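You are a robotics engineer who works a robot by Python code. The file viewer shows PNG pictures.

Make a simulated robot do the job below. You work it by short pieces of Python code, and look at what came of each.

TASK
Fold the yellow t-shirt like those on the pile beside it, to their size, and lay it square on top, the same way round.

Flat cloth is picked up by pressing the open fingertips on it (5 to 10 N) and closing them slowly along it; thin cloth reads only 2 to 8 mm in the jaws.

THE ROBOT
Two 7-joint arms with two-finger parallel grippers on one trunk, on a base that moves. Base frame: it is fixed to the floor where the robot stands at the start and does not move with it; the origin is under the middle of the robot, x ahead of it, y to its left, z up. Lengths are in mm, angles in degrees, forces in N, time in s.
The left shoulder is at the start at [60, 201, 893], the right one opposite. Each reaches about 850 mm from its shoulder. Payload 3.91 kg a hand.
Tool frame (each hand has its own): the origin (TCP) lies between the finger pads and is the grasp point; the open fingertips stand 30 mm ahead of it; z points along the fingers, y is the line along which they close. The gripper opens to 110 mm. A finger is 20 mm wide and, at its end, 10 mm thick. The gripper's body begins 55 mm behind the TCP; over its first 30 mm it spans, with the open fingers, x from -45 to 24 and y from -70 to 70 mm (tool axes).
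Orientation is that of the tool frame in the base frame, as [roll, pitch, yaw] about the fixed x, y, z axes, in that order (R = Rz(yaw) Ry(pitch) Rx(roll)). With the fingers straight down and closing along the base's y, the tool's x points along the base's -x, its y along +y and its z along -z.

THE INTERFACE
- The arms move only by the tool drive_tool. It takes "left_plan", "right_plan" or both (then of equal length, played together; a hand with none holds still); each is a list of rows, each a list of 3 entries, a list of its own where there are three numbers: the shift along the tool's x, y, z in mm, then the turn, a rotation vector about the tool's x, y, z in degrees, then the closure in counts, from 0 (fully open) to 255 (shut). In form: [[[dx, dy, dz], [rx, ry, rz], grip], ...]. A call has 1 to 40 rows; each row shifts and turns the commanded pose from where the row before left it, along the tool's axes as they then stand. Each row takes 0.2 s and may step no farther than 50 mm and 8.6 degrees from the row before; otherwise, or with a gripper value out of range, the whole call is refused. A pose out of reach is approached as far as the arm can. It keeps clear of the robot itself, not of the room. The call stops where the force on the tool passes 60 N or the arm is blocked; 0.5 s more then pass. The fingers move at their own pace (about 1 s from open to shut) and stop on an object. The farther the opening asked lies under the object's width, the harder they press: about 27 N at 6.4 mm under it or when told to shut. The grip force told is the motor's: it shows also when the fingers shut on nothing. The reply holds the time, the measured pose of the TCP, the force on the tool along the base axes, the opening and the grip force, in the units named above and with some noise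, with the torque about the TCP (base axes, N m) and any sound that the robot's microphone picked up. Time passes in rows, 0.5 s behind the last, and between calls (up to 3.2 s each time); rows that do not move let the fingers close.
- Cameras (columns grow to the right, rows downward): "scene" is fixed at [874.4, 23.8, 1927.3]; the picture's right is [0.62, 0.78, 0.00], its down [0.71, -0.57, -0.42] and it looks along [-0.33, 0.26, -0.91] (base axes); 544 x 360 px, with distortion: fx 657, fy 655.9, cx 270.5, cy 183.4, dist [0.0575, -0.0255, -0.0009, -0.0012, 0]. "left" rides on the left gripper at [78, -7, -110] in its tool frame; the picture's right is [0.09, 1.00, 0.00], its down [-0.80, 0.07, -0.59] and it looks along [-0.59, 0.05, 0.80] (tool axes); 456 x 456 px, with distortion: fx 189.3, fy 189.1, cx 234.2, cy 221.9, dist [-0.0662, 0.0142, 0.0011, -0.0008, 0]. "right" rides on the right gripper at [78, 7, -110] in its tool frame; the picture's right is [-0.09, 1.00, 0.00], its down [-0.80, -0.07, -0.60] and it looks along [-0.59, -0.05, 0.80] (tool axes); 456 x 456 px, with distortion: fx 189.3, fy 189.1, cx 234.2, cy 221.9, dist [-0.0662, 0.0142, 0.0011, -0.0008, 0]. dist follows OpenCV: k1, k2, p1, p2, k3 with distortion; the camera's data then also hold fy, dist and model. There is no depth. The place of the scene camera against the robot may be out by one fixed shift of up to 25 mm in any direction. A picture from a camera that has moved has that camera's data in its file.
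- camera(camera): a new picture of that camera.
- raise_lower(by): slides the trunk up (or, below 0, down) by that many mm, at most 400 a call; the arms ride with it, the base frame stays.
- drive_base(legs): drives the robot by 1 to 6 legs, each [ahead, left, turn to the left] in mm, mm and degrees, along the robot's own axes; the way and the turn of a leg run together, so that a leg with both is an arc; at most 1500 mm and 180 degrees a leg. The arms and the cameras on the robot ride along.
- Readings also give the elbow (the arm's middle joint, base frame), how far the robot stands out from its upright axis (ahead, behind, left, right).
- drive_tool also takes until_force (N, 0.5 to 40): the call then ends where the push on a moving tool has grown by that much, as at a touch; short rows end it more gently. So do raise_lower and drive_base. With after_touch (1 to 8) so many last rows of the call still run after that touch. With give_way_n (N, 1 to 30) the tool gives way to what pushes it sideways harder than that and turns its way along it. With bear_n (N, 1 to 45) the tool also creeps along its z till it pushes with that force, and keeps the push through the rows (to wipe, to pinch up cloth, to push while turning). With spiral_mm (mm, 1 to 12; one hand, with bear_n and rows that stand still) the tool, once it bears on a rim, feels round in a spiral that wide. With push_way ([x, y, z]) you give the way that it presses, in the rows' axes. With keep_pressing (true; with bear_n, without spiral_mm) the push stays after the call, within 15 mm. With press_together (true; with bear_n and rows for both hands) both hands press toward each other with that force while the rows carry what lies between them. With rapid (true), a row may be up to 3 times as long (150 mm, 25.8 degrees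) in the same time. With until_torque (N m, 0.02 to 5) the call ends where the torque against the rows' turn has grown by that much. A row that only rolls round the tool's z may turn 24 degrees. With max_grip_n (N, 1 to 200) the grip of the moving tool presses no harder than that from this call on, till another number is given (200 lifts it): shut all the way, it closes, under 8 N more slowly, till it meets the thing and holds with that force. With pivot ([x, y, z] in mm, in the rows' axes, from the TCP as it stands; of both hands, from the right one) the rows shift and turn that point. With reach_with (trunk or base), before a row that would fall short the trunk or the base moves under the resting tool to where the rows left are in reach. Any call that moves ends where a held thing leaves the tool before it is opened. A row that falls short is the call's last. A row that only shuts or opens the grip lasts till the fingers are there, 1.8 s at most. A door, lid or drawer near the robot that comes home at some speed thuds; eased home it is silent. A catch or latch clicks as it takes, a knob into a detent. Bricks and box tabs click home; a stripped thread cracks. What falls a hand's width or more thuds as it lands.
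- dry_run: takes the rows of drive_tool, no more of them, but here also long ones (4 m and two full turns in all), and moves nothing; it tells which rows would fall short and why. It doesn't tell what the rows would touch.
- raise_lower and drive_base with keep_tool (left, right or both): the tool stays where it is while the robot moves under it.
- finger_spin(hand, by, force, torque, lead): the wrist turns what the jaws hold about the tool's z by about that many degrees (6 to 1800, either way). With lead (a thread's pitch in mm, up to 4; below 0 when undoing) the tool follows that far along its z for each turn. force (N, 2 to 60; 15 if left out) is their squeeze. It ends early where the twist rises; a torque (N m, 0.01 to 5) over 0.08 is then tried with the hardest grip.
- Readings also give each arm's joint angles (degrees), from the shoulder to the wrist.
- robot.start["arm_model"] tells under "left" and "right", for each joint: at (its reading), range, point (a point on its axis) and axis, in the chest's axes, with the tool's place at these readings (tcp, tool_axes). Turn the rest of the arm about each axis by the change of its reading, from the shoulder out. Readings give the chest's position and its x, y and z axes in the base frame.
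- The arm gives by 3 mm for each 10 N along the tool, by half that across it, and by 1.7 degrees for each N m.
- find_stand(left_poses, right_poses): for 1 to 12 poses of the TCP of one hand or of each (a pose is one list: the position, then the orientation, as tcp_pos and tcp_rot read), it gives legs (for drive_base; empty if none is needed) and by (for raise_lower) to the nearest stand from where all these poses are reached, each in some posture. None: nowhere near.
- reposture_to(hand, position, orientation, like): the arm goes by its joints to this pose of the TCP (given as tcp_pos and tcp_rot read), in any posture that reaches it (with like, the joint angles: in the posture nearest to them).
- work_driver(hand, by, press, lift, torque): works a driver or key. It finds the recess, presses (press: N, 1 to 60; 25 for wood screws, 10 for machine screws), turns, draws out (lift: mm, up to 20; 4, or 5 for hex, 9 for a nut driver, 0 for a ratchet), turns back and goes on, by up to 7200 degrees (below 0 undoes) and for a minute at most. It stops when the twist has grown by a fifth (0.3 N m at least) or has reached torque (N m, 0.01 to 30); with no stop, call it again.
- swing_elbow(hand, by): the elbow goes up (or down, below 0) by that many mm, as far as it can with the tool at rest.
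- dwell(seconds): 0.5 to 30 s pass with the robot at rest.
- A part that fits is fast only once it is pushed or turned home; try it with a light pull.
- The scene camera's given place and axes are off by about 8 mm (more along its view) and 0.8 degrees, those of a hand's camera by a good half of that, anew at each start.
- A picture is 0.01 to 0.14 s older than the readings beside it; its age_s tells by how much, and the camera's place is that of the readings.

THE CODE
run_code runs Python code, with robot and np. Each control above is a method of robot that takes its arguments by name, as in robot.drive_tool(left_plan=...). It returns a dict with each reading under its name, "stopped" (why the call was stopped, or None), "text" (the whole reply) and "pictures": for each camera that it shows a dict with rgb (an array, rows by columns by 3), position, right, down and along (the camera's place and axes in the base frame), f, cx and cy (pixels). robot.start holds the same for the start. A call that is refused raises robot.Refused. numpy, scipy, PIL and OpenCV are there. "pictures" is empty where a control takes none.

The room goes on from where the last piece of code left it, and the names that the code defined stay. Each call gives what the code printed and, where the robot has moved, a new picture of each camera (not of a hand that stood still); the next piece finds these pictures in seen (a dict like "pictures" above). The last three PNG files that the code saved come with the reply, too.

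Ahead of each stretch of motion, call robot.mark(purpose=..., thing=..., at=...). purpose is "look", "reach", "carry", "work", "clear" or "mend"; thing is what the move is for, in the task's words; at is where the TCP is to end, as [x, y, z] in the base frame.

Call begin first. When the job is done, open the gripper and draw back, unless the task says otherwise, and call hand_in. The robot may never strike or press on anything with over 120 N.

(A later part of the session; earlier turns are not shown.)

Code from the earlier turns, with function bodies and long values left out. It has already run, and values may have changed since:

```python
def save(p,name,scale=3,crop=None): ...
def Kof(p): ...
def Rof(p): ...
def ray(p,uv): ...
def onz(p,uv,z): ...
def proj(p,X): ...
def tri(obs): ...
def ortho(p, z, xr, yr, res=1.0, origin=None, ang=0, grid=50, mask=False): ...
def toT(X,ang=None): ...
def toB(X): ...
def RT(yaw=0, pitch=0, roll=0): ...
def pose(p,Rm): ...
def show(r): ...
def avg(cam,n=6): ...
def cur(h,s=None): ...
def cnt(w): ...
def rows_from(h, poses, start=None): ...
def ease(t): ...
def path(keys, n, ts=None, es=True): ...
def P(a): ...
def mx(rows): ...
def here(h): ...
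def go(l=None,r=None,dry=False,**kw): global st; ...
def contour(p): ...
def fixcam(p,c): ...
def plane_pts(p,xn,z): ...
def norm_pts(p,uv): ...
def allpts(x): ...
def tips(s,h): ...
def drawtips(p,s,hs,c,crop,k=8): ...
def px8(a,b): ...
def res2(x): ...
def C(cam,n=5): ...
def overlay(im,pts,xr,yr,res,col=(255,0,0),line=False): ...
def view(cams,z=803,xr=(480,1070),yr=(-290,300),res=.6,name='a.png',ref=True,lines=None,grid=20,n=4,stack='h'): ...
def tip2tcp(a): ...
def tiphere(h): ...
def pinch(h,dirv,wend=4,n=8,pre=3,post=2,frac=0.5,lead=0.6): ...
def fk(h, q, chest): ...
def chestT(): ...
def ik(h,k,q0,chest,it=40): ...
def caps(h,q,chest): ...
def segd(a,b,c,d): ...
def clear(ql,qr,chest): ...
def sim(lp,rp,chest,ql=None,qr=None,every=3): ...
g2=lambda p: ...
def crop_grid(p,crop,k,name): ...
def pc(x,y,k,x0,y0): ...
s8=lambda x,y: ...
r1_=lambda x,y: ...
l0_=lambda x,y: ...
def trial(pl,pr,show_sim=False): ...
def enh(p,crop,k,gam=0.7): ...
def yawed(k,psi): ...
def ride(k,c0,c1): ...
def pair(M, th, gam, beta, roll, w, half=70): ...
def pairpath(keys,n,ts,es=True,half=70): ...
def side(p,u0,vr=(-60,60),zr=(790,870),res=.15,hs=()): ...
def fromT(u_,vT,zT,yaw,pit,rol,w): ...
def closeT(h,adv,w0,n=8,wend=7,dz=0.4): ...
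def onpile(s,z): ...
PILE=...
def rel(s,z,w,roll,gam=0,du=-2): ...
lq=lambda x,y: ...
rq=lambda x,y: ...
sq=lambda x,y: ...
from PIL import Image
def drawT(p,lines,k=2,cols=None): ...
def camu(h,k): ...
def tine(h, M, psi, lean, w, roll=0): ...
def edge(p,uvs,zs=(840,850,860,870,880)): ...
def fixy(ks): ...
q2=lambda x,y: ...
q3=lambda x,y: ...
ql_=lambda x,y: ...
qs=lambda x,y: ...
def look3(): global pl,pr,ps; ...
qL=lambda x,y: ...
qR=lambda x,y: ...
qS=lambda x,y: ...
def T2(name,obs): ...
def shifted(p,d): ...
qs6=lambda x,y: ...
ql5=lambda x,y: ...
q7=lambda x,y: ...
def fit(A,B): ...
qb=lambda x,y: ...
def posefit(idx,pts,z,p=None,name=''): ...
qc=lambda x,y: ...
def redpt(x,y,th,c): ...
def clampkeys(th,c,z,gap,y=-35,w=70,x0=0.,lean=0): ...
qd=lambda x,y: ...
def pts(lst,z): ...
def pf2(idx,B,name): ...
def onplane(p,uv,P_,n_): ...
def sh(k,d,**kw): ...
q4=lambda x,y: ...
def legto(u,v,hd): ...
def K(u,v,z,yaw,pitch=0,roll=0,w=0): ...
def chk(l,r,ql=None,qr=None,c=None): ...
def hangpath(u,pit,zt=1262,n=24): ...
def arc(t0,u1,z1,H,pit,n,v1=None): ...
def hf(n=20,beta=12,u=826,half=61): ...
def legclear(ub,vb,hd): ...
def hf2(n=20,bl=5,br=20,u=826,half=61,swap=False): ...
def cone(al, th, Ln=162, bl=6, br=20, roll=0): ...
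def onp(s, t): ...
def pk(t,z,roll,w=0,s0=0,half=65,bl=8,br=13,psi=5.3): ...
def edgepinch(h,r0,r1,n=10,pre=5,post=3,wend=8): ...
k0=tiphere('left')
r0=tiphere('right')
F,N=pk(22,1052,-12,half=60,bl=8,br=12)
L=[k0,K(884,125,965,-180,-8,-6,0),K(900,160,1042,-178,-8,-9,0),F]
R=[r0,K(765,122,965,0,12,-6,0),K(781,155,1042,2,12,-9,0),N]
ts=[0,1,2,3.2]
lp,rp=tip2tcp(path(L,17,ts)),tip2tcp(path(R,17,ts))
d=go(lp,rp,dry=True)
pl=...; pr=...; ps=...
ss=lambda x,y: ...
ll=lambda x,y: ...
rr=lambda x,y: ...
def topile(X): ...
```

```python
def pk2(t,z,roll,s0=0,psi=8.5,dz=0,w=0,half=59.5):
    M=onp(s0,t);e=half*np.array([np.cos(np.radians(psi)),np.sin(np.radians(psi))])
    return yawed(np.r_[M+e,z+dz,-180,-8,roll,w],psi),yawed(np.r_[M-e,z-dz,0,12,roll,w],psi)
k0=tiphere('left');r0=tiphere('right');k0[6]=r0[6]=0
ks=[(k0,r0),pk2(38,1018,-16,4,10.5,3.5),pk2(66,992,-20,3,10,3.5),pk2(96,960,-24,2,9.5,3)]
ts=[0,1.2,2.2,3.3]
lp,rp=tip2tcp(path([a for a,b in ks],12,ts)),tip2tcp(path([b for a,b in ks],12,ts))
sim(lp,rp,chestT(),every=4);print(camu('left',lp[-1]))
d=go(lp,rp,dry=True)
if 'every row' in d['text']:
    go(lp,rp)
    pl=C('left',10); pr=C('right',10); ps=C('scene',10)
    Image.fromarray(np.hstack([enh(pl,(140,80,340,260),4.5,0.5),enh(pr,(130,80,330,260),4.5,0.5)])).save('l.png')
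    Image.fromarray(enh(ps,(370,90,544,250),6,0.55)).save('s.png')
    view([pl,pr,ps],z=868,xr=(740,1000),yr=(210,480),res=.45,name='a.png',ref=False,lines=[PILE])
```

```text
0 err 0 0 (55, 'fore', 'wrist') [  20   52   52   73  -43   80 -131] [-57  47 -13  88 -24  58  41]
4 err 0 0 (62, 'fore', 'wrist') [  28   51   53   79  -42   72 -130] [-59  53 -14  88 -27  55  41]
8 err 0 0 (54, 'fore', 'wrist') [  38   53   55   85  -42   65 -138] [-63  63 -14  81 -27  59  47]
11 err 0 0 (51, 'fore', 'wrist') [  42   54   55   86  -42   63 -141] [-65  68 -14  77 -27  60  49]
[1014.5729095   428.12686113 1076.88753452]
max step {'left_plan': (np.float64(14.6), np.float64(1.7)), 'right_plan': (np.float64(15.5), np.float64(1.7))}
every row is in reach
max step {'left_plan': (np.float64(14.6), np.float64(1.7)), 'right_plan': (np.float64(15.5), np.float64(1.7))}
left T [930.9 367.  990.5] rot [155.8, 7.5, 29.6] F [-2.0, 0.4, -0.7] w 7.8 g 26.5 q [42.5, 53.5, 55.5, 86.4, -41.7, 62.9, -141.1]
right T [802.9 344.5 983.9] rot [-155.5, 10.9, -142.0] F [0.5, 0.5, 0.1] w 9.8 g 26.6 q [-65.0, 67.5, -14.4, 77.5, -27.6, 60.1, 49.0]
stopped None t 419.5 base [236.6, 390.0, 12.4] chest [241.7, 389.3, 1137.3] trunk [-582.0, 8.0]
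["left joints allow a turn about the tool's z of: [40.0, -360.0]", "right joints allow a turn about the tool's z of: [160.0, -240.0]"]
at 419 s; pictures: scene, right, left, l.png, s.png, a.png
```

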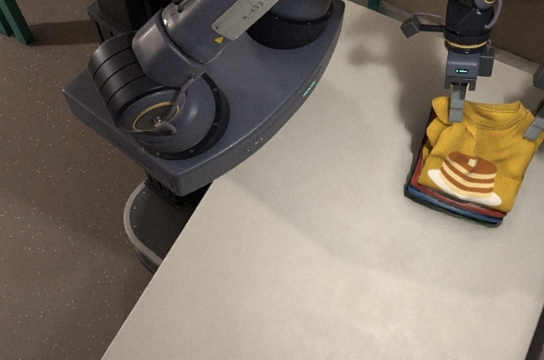

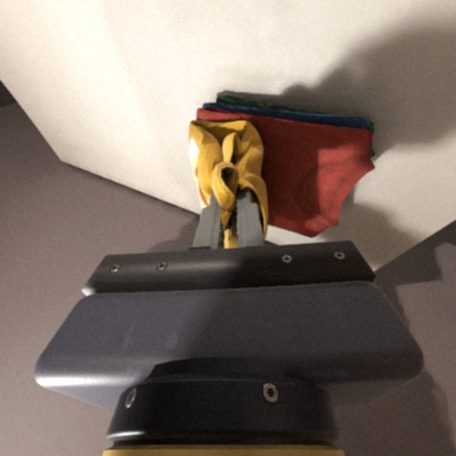

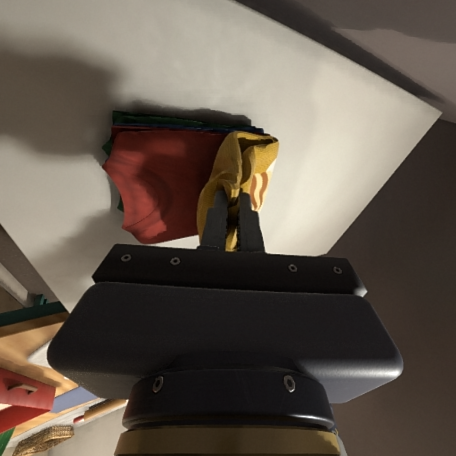

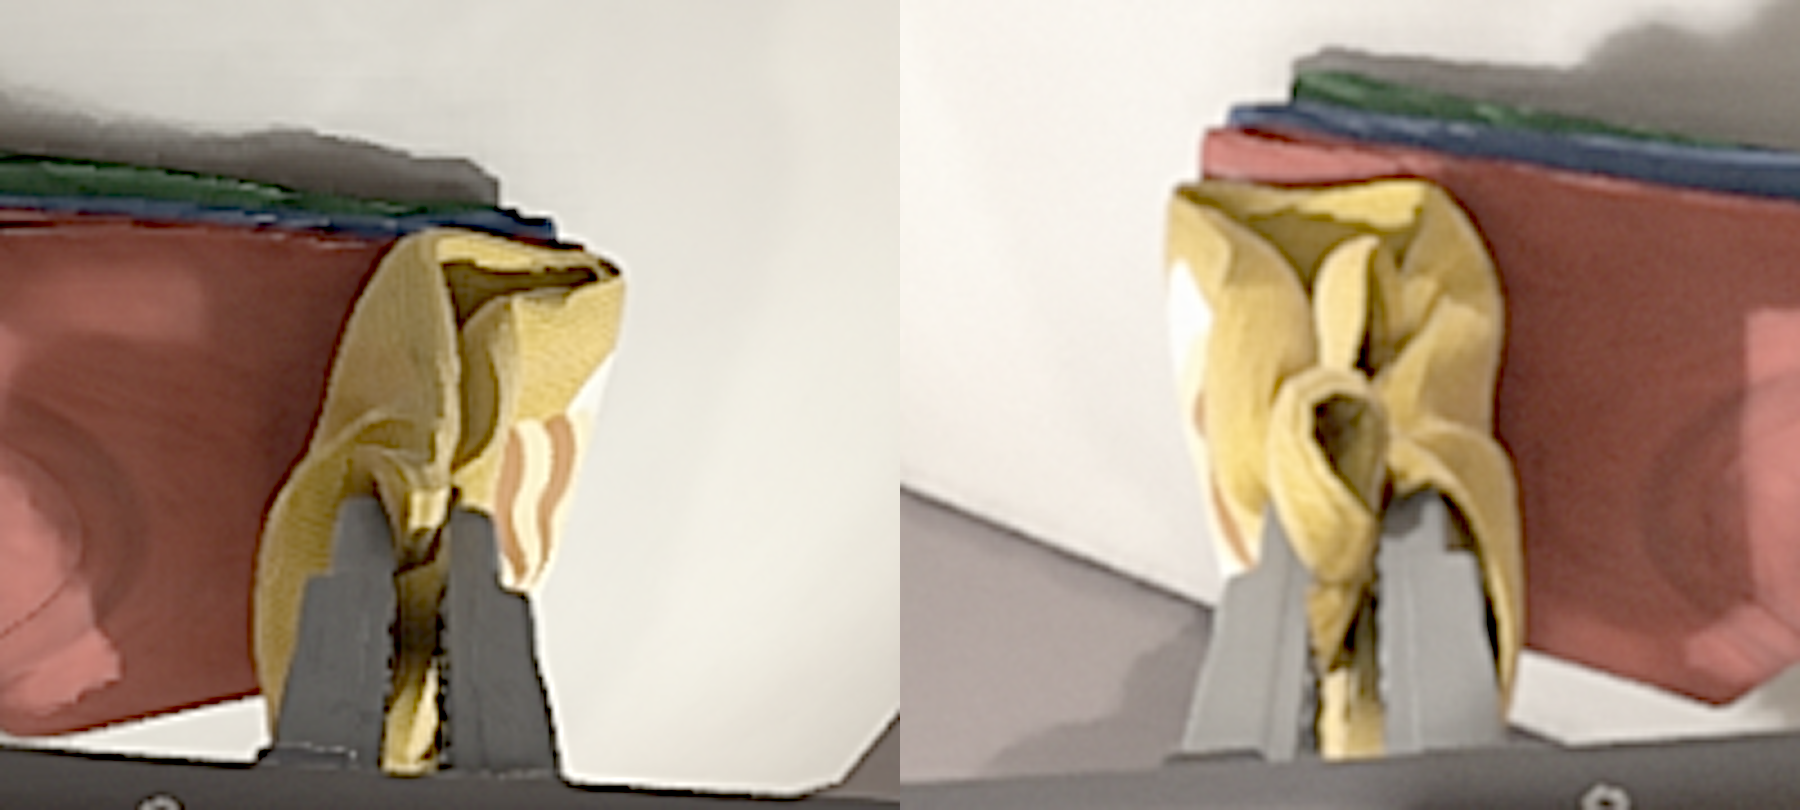

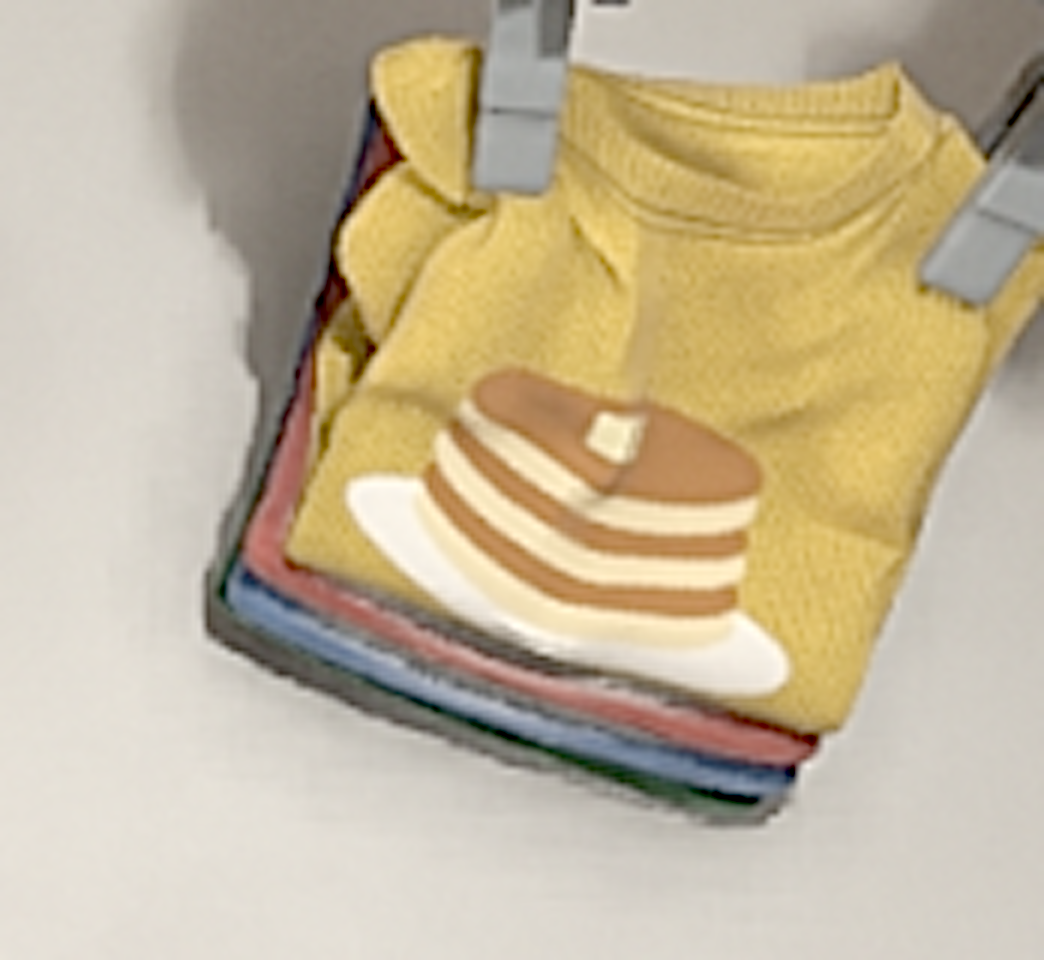

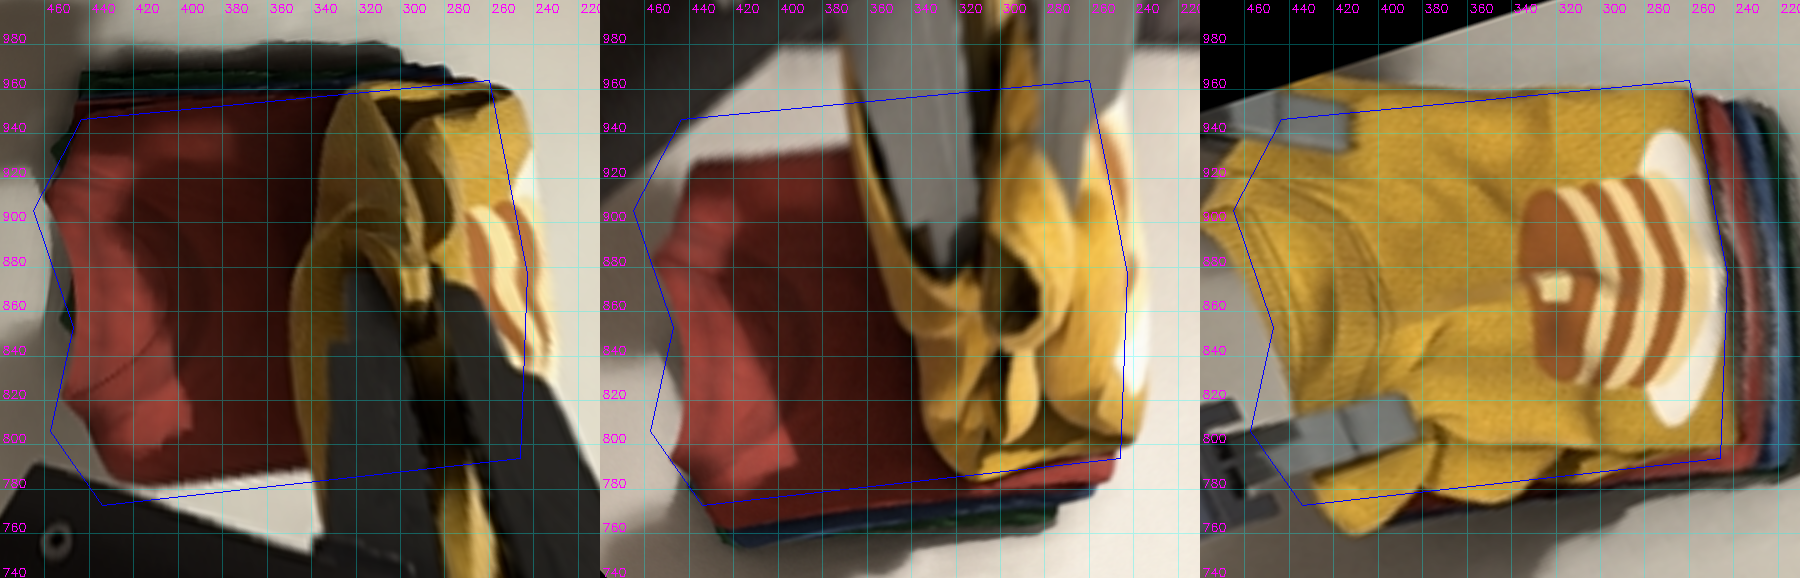

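```python
k0=tiphere('left');r0=tiphere('right');k0[6]=r0[6]=0
ks=[(k0,r0),pk2(125,922,-22,0.5,9,1.5),pk2(145,878,-14,-0.5,8.5,0)]
ts=[0,1,2]
lp,rp=tip2tcp(path([a for a,b in ks],9,ts)),tip2tcp(path([b for a,b in ks],9,ts))
sim(lp,rp,chestT(),every=4)
d=go(lp,rp,dry=True)
if 'every row' in d['text']:
    go(lp,rp)
    pl=C('left',10); pr=C('right',10); ps=C('scene',10)
    Image.fromarray(np.hstack([enh(pl,(130,90,400,270),3.3,0.5),enh(pr,(60,90,330,270),3.3,0.5)])).save('l.png')
    Image.fromarray(enh(ps,(370,80,544,240),6,0.55)).save('s.png')
    view([pl,pr,ps],z=872,xr=(740,1000),yr=(210,480),res=.45,name='a.png',ref=False,lines=[PILE])
```

```text
0 err 0 0 (51, 'fore', 'wrist') [  43   54   55   86  -42   63 -142] [-65  69 -14  76 -27  60  49]
4 err 0 0 (48, 'fore', 'wrist') [  45   57   52   87  -45   61 -144] [-65  74 -13  72 -26  58  52]
8 err 0 0 (51, 'fore', 'wrist') [  41   59   46   86  -51   61 -141] [-62  76 -11  74 -24  49  54]
max step {'left_plan': (np.float64(13.6), np.float64(2.2)), 'right_plan': (np.float64(13.0), np.float64(2.2))}
every row is in reach
max step {'left_plan': (np.float64(13.6), np.float64(2.2)), 'right_plan': (np.float64(13.0), np.float64(2.2))}
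left T [925.2 410.  907.5] rot [166.0, 7.5, 29.7] F [-1.2, 0.8, 0.4] w 7.8 g 26.6 q [41.3, 57.7, 45.6, 86.6, -50.7, 60.1, -141.1]
right T [796.8 390.2 907.1] rot [-165.1, 11.6, -145.3] F [0.9, 0.0, 2.5] w 9.8 g 26.3 q [-62.9, 76.2, -11.2, 73.9, -24.3, 49.5, 53.8]
stopped None t 421.7 base [236.6, 390.0, 12.4] chest [241.6, 389.2, 1137.3] trunk [-582.0, 8.0]
["left joints allow a turn about the tool's z of: [40.0, -360.0]", "right joints allow a turn about the tool's z of: [150.0, -240.0]"]
at 422 s; pictures: scene, right, left, l.png, s.png, a.png
```

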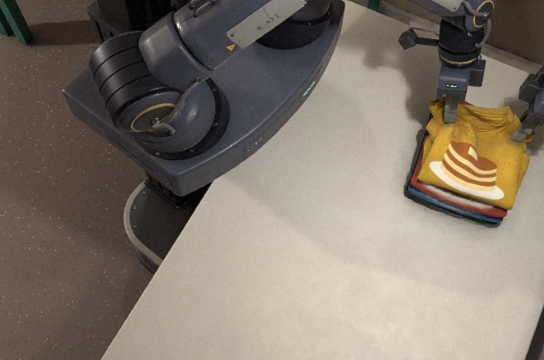

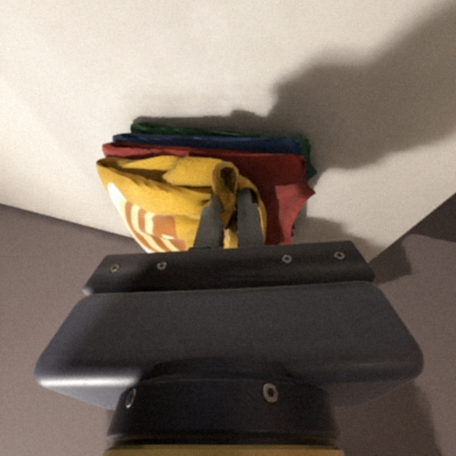

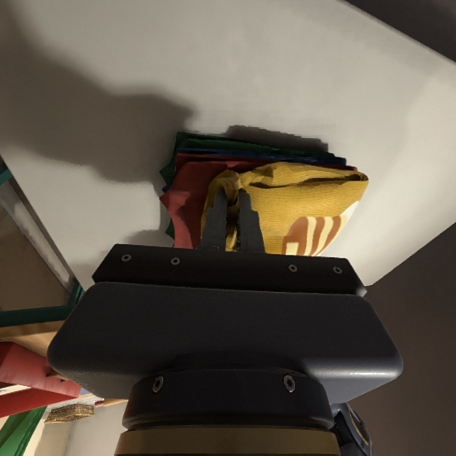

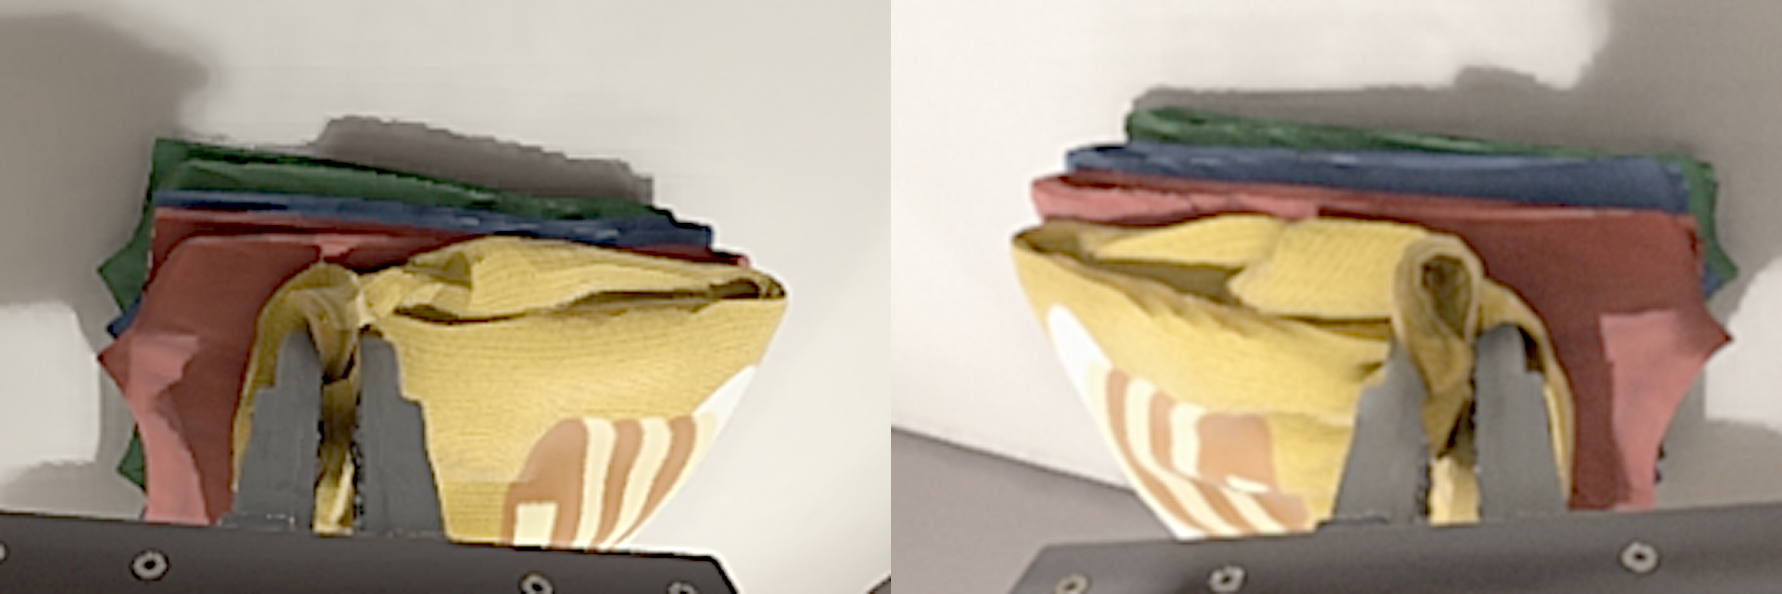

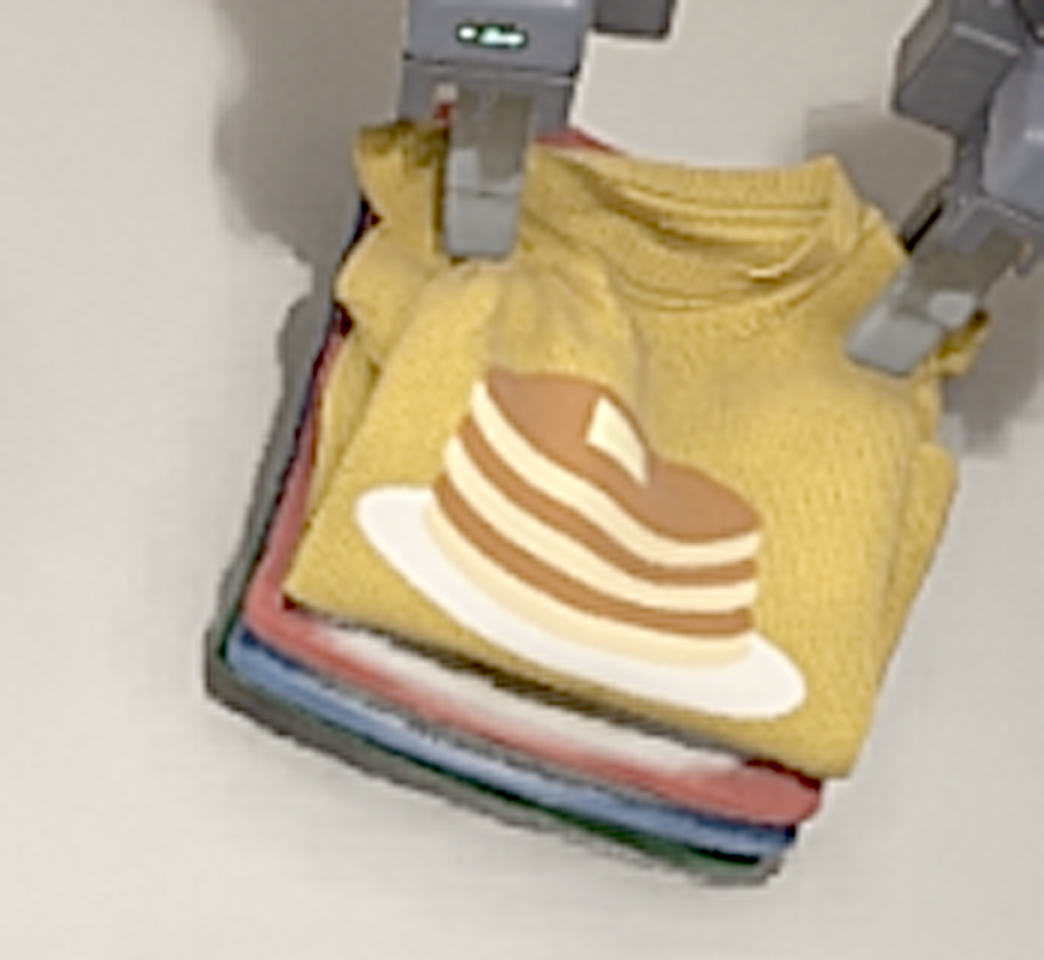

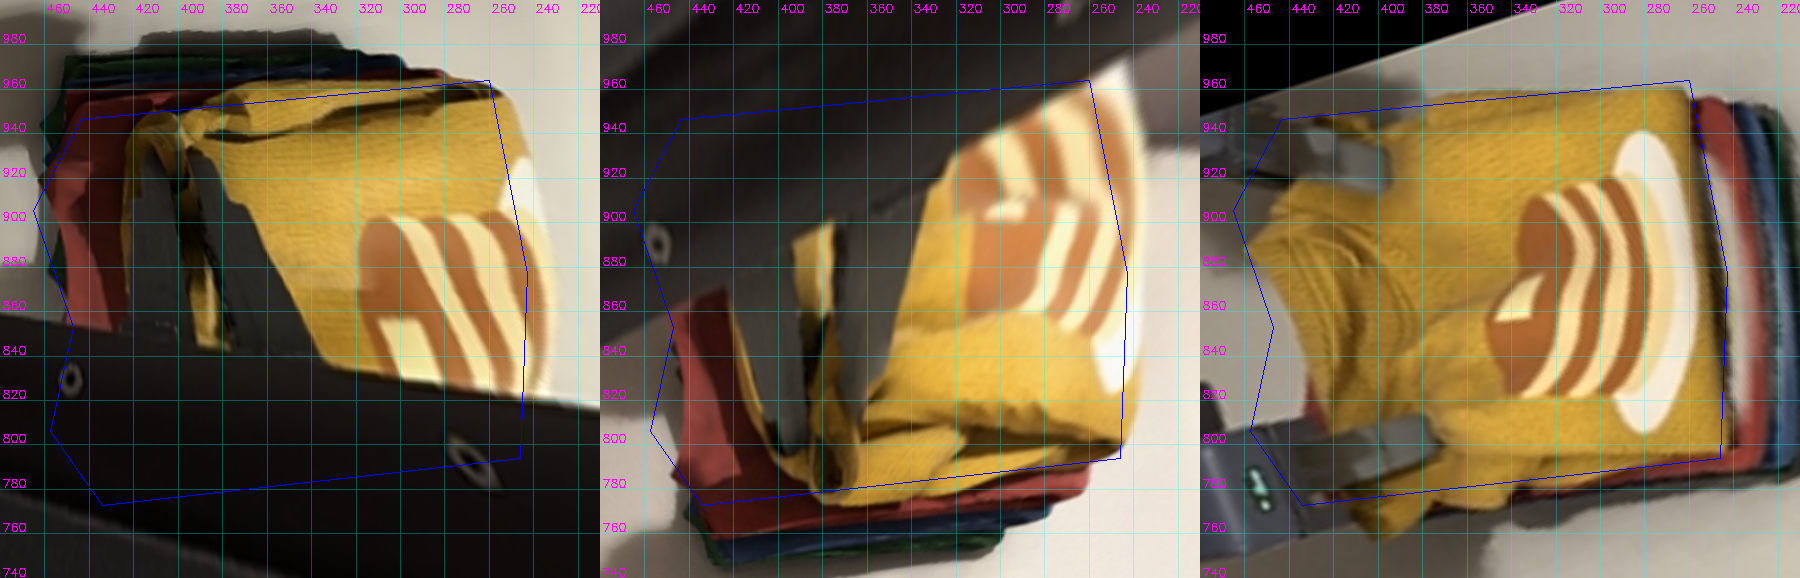

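```python
k0=tiphere('left');r0=tiphere('right');k0[6]=r0[6]=0
ks=[(k0,r0),pk2(151,882,-12,-0.5,8.5,-1),pk2(154,882,-9,-0.5,8.5,-1,18),pk2(178,882,-3,-0.5,8.5,-1,66),pk2(181,905,0,-0.5,8.5,0,72),pk2(184,965,0,-0.5,8.5,0,72)]
ts=[0,2,4,9,12,16]
lp,rp=tip2tcp(path([a for a,b in ks],16,ts,es=False)),tip2tcp(path([b for a,b in ks],16,ts,es=False))
sim(lp,rp,chestT(),every=5);print(camu('left',lp[-1]))
d=go(lp,rp,dry=True)
if 'every row' in d['text']:
    robot.mark(purpose='clear',thing='yellow t-shirt on the pile',at=list(toB(lp[-1,:3])))
    go(lp,rp)
    pl=C('left',10); pr=C('right',10); ps=C('scene',10)
    Image.fromarray(np.hstack([enh(pl,(150,100,400,270),3.6,0.5),enh(pr,(70,100,320,270),3.6,0.5)])).save('l.png')
    Image.fromarray(enh(ps,(380,70,544,235),6,0.55)).save('s.png')
    view([pl,pr,ps],z=874,xr=(740,1000),yr=(210,490),res=.46,name='a.png',ref=False,lines=[PILE])
```

```text
0 err 0 0 (50, 'fore', 'wrist') [  41   58   45   86  -51   61 -141] [-62  76 -11  74 -24  49  53]
5 err 0 0 (51, 'fore', 'wrist') [  38   57   42   85  -53   64 -138] [-60  74  -8  76 -22  44  52]
10 err 0 0 (51, 'fore', 'wrist') [  35   54   40   85  -55   68 -136] [-58  72  -6  77 -21  41  51]
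15 err 0 0 (43, 'fore', 'wrist') [  35   47   44   84  -50   76 -138] [-58  64  -4  76 -20  49  49]
[1012.98042886  462.18181668 1092.78202775]
max step {'left_plan': (np.float64(18.1), np.float64(1.5)), 'right_plan': (np.float64(18.5), np.float64(1.5))}
every row is in reach
max step {'left_plan': (np.float64(18.1), np.float64(1.5)), 'right_plan': (np.float64(18.5), np.float64(1.5))}
left T [923.1 441.5 994.6] rot [179.8, 7.9, 31.7] F [-0.6, 1.3, 0.3] w 71.7 g 0.1 q [35.1, 47.0, 44.4, 84.6, -49.9, 75.5, -137.5]
right T [795.1 421.8 993.5] rot [179.8, 12.0, -148.3] F [-0.2, -0.2, 0.1] w 71.7 g 0.1 q [-58.7, 64.1, -4.2, 76.2, -19.4, 48.1, 49.1]
stopped None t 425.4 base [236.6, 390.0, 12.4] chest [241.7, 389.1, 1138.3] trunk [-582.0, 8.0]
["left joints allow a turn about the tool's z of: [40.0, -360.0]", "right joints allow a turn about the tool's z of: [170.0, -240.0]"]
at 425 s; pictures: scene, right, left, l.png, s.png, a.png
```

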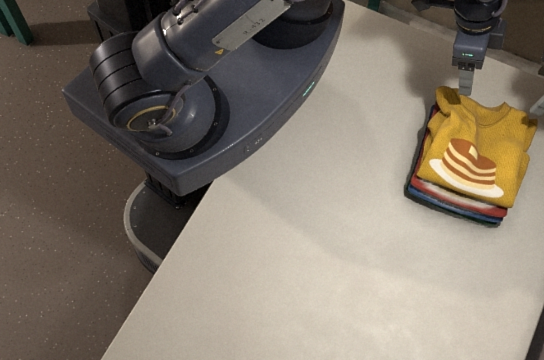

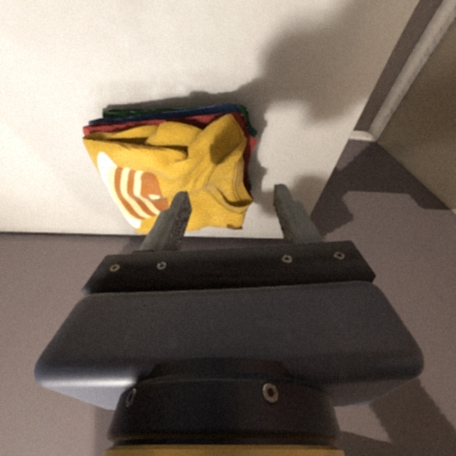

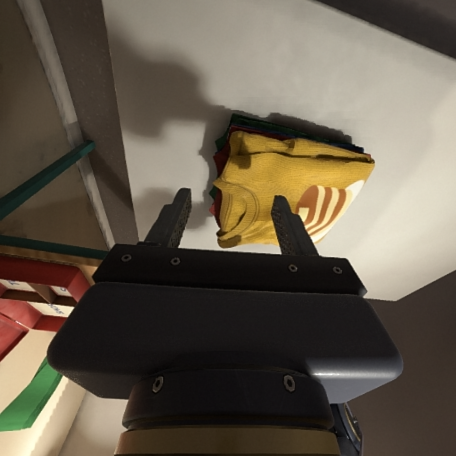

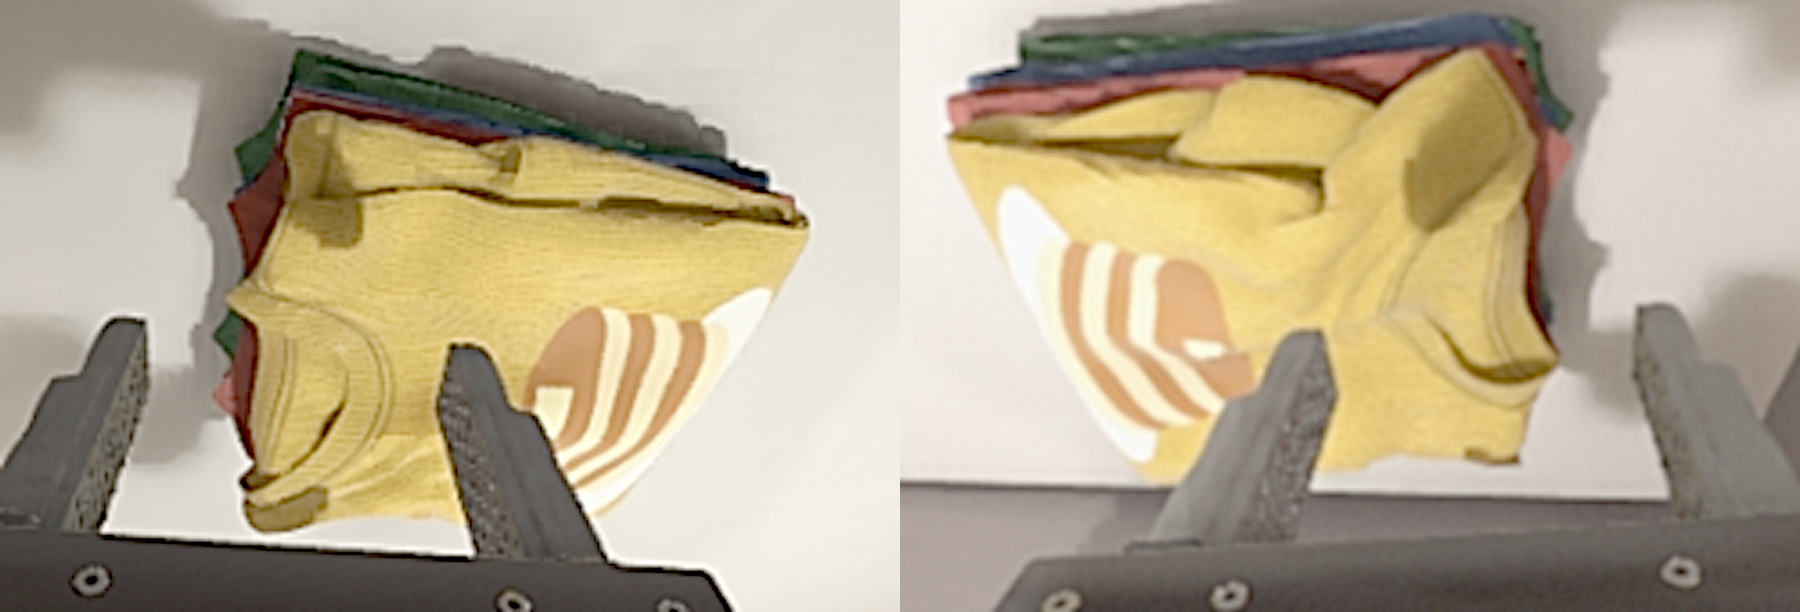

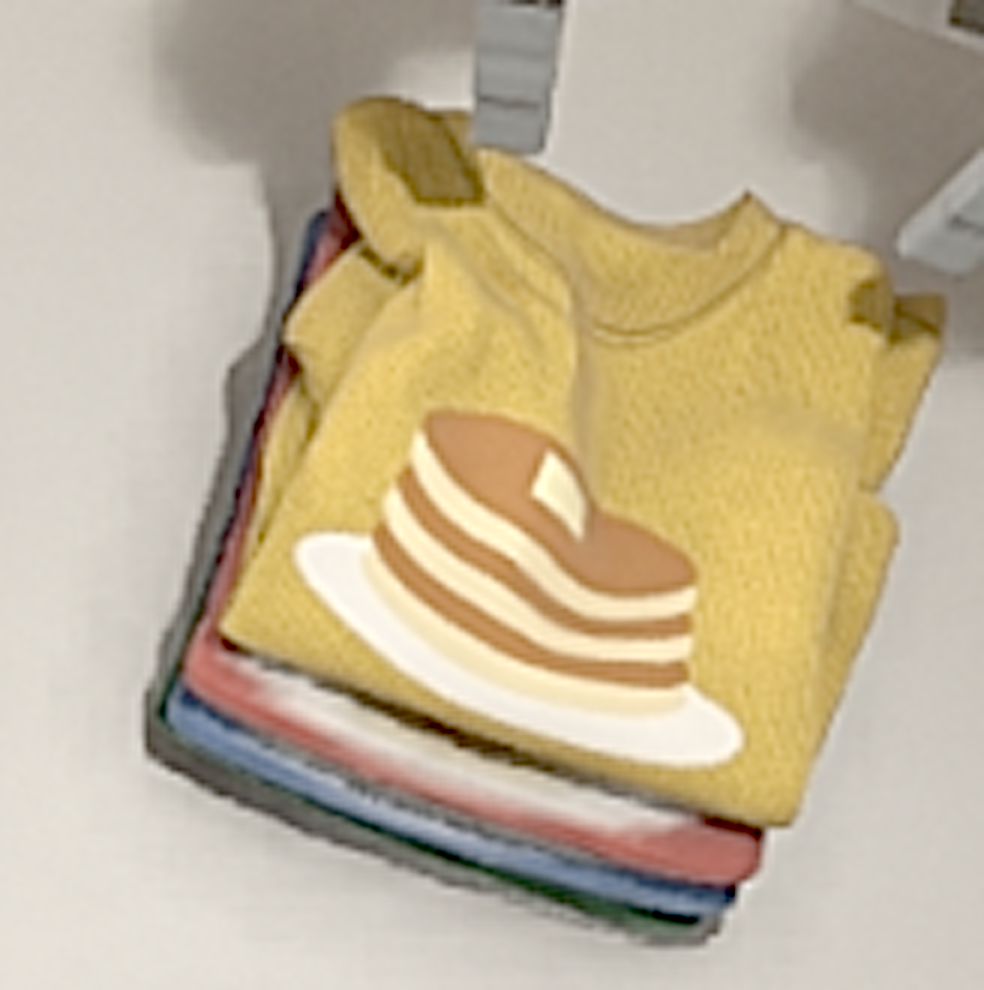

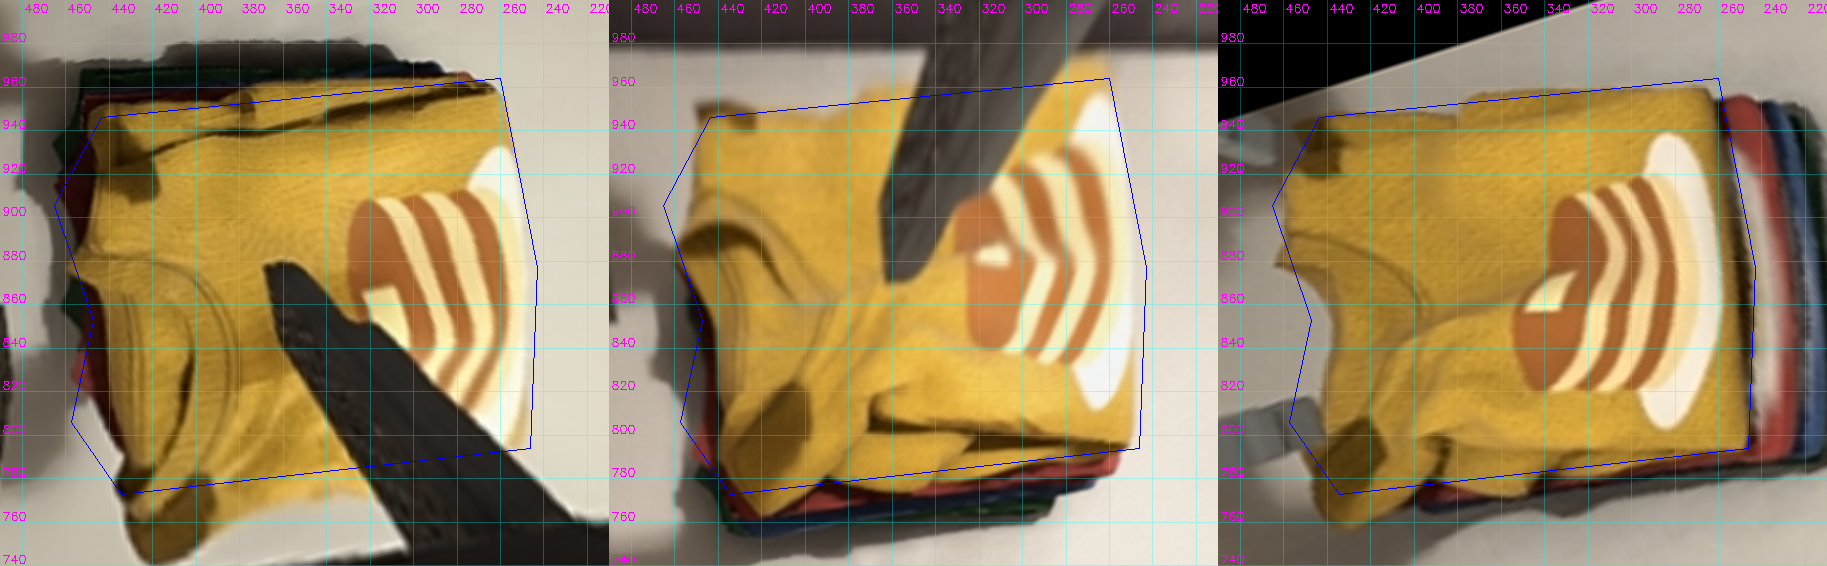

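```python
pl=C('left',16); pr=C('right',16); ps=C('scene',16)
Image.fromarray(enh(pl,(195,100,390,260),6.5,0.5)).save('l.png')
Image.fromarray(enh(pr,(70,90,270,245),6.5,0.6)).save('r.png')
Image.fromarray(enh(ps,(398,76,544,232),7,0.6)).save('s.png')
```

```text
at 425 s; pictures: l.png, r.png, s.png
```

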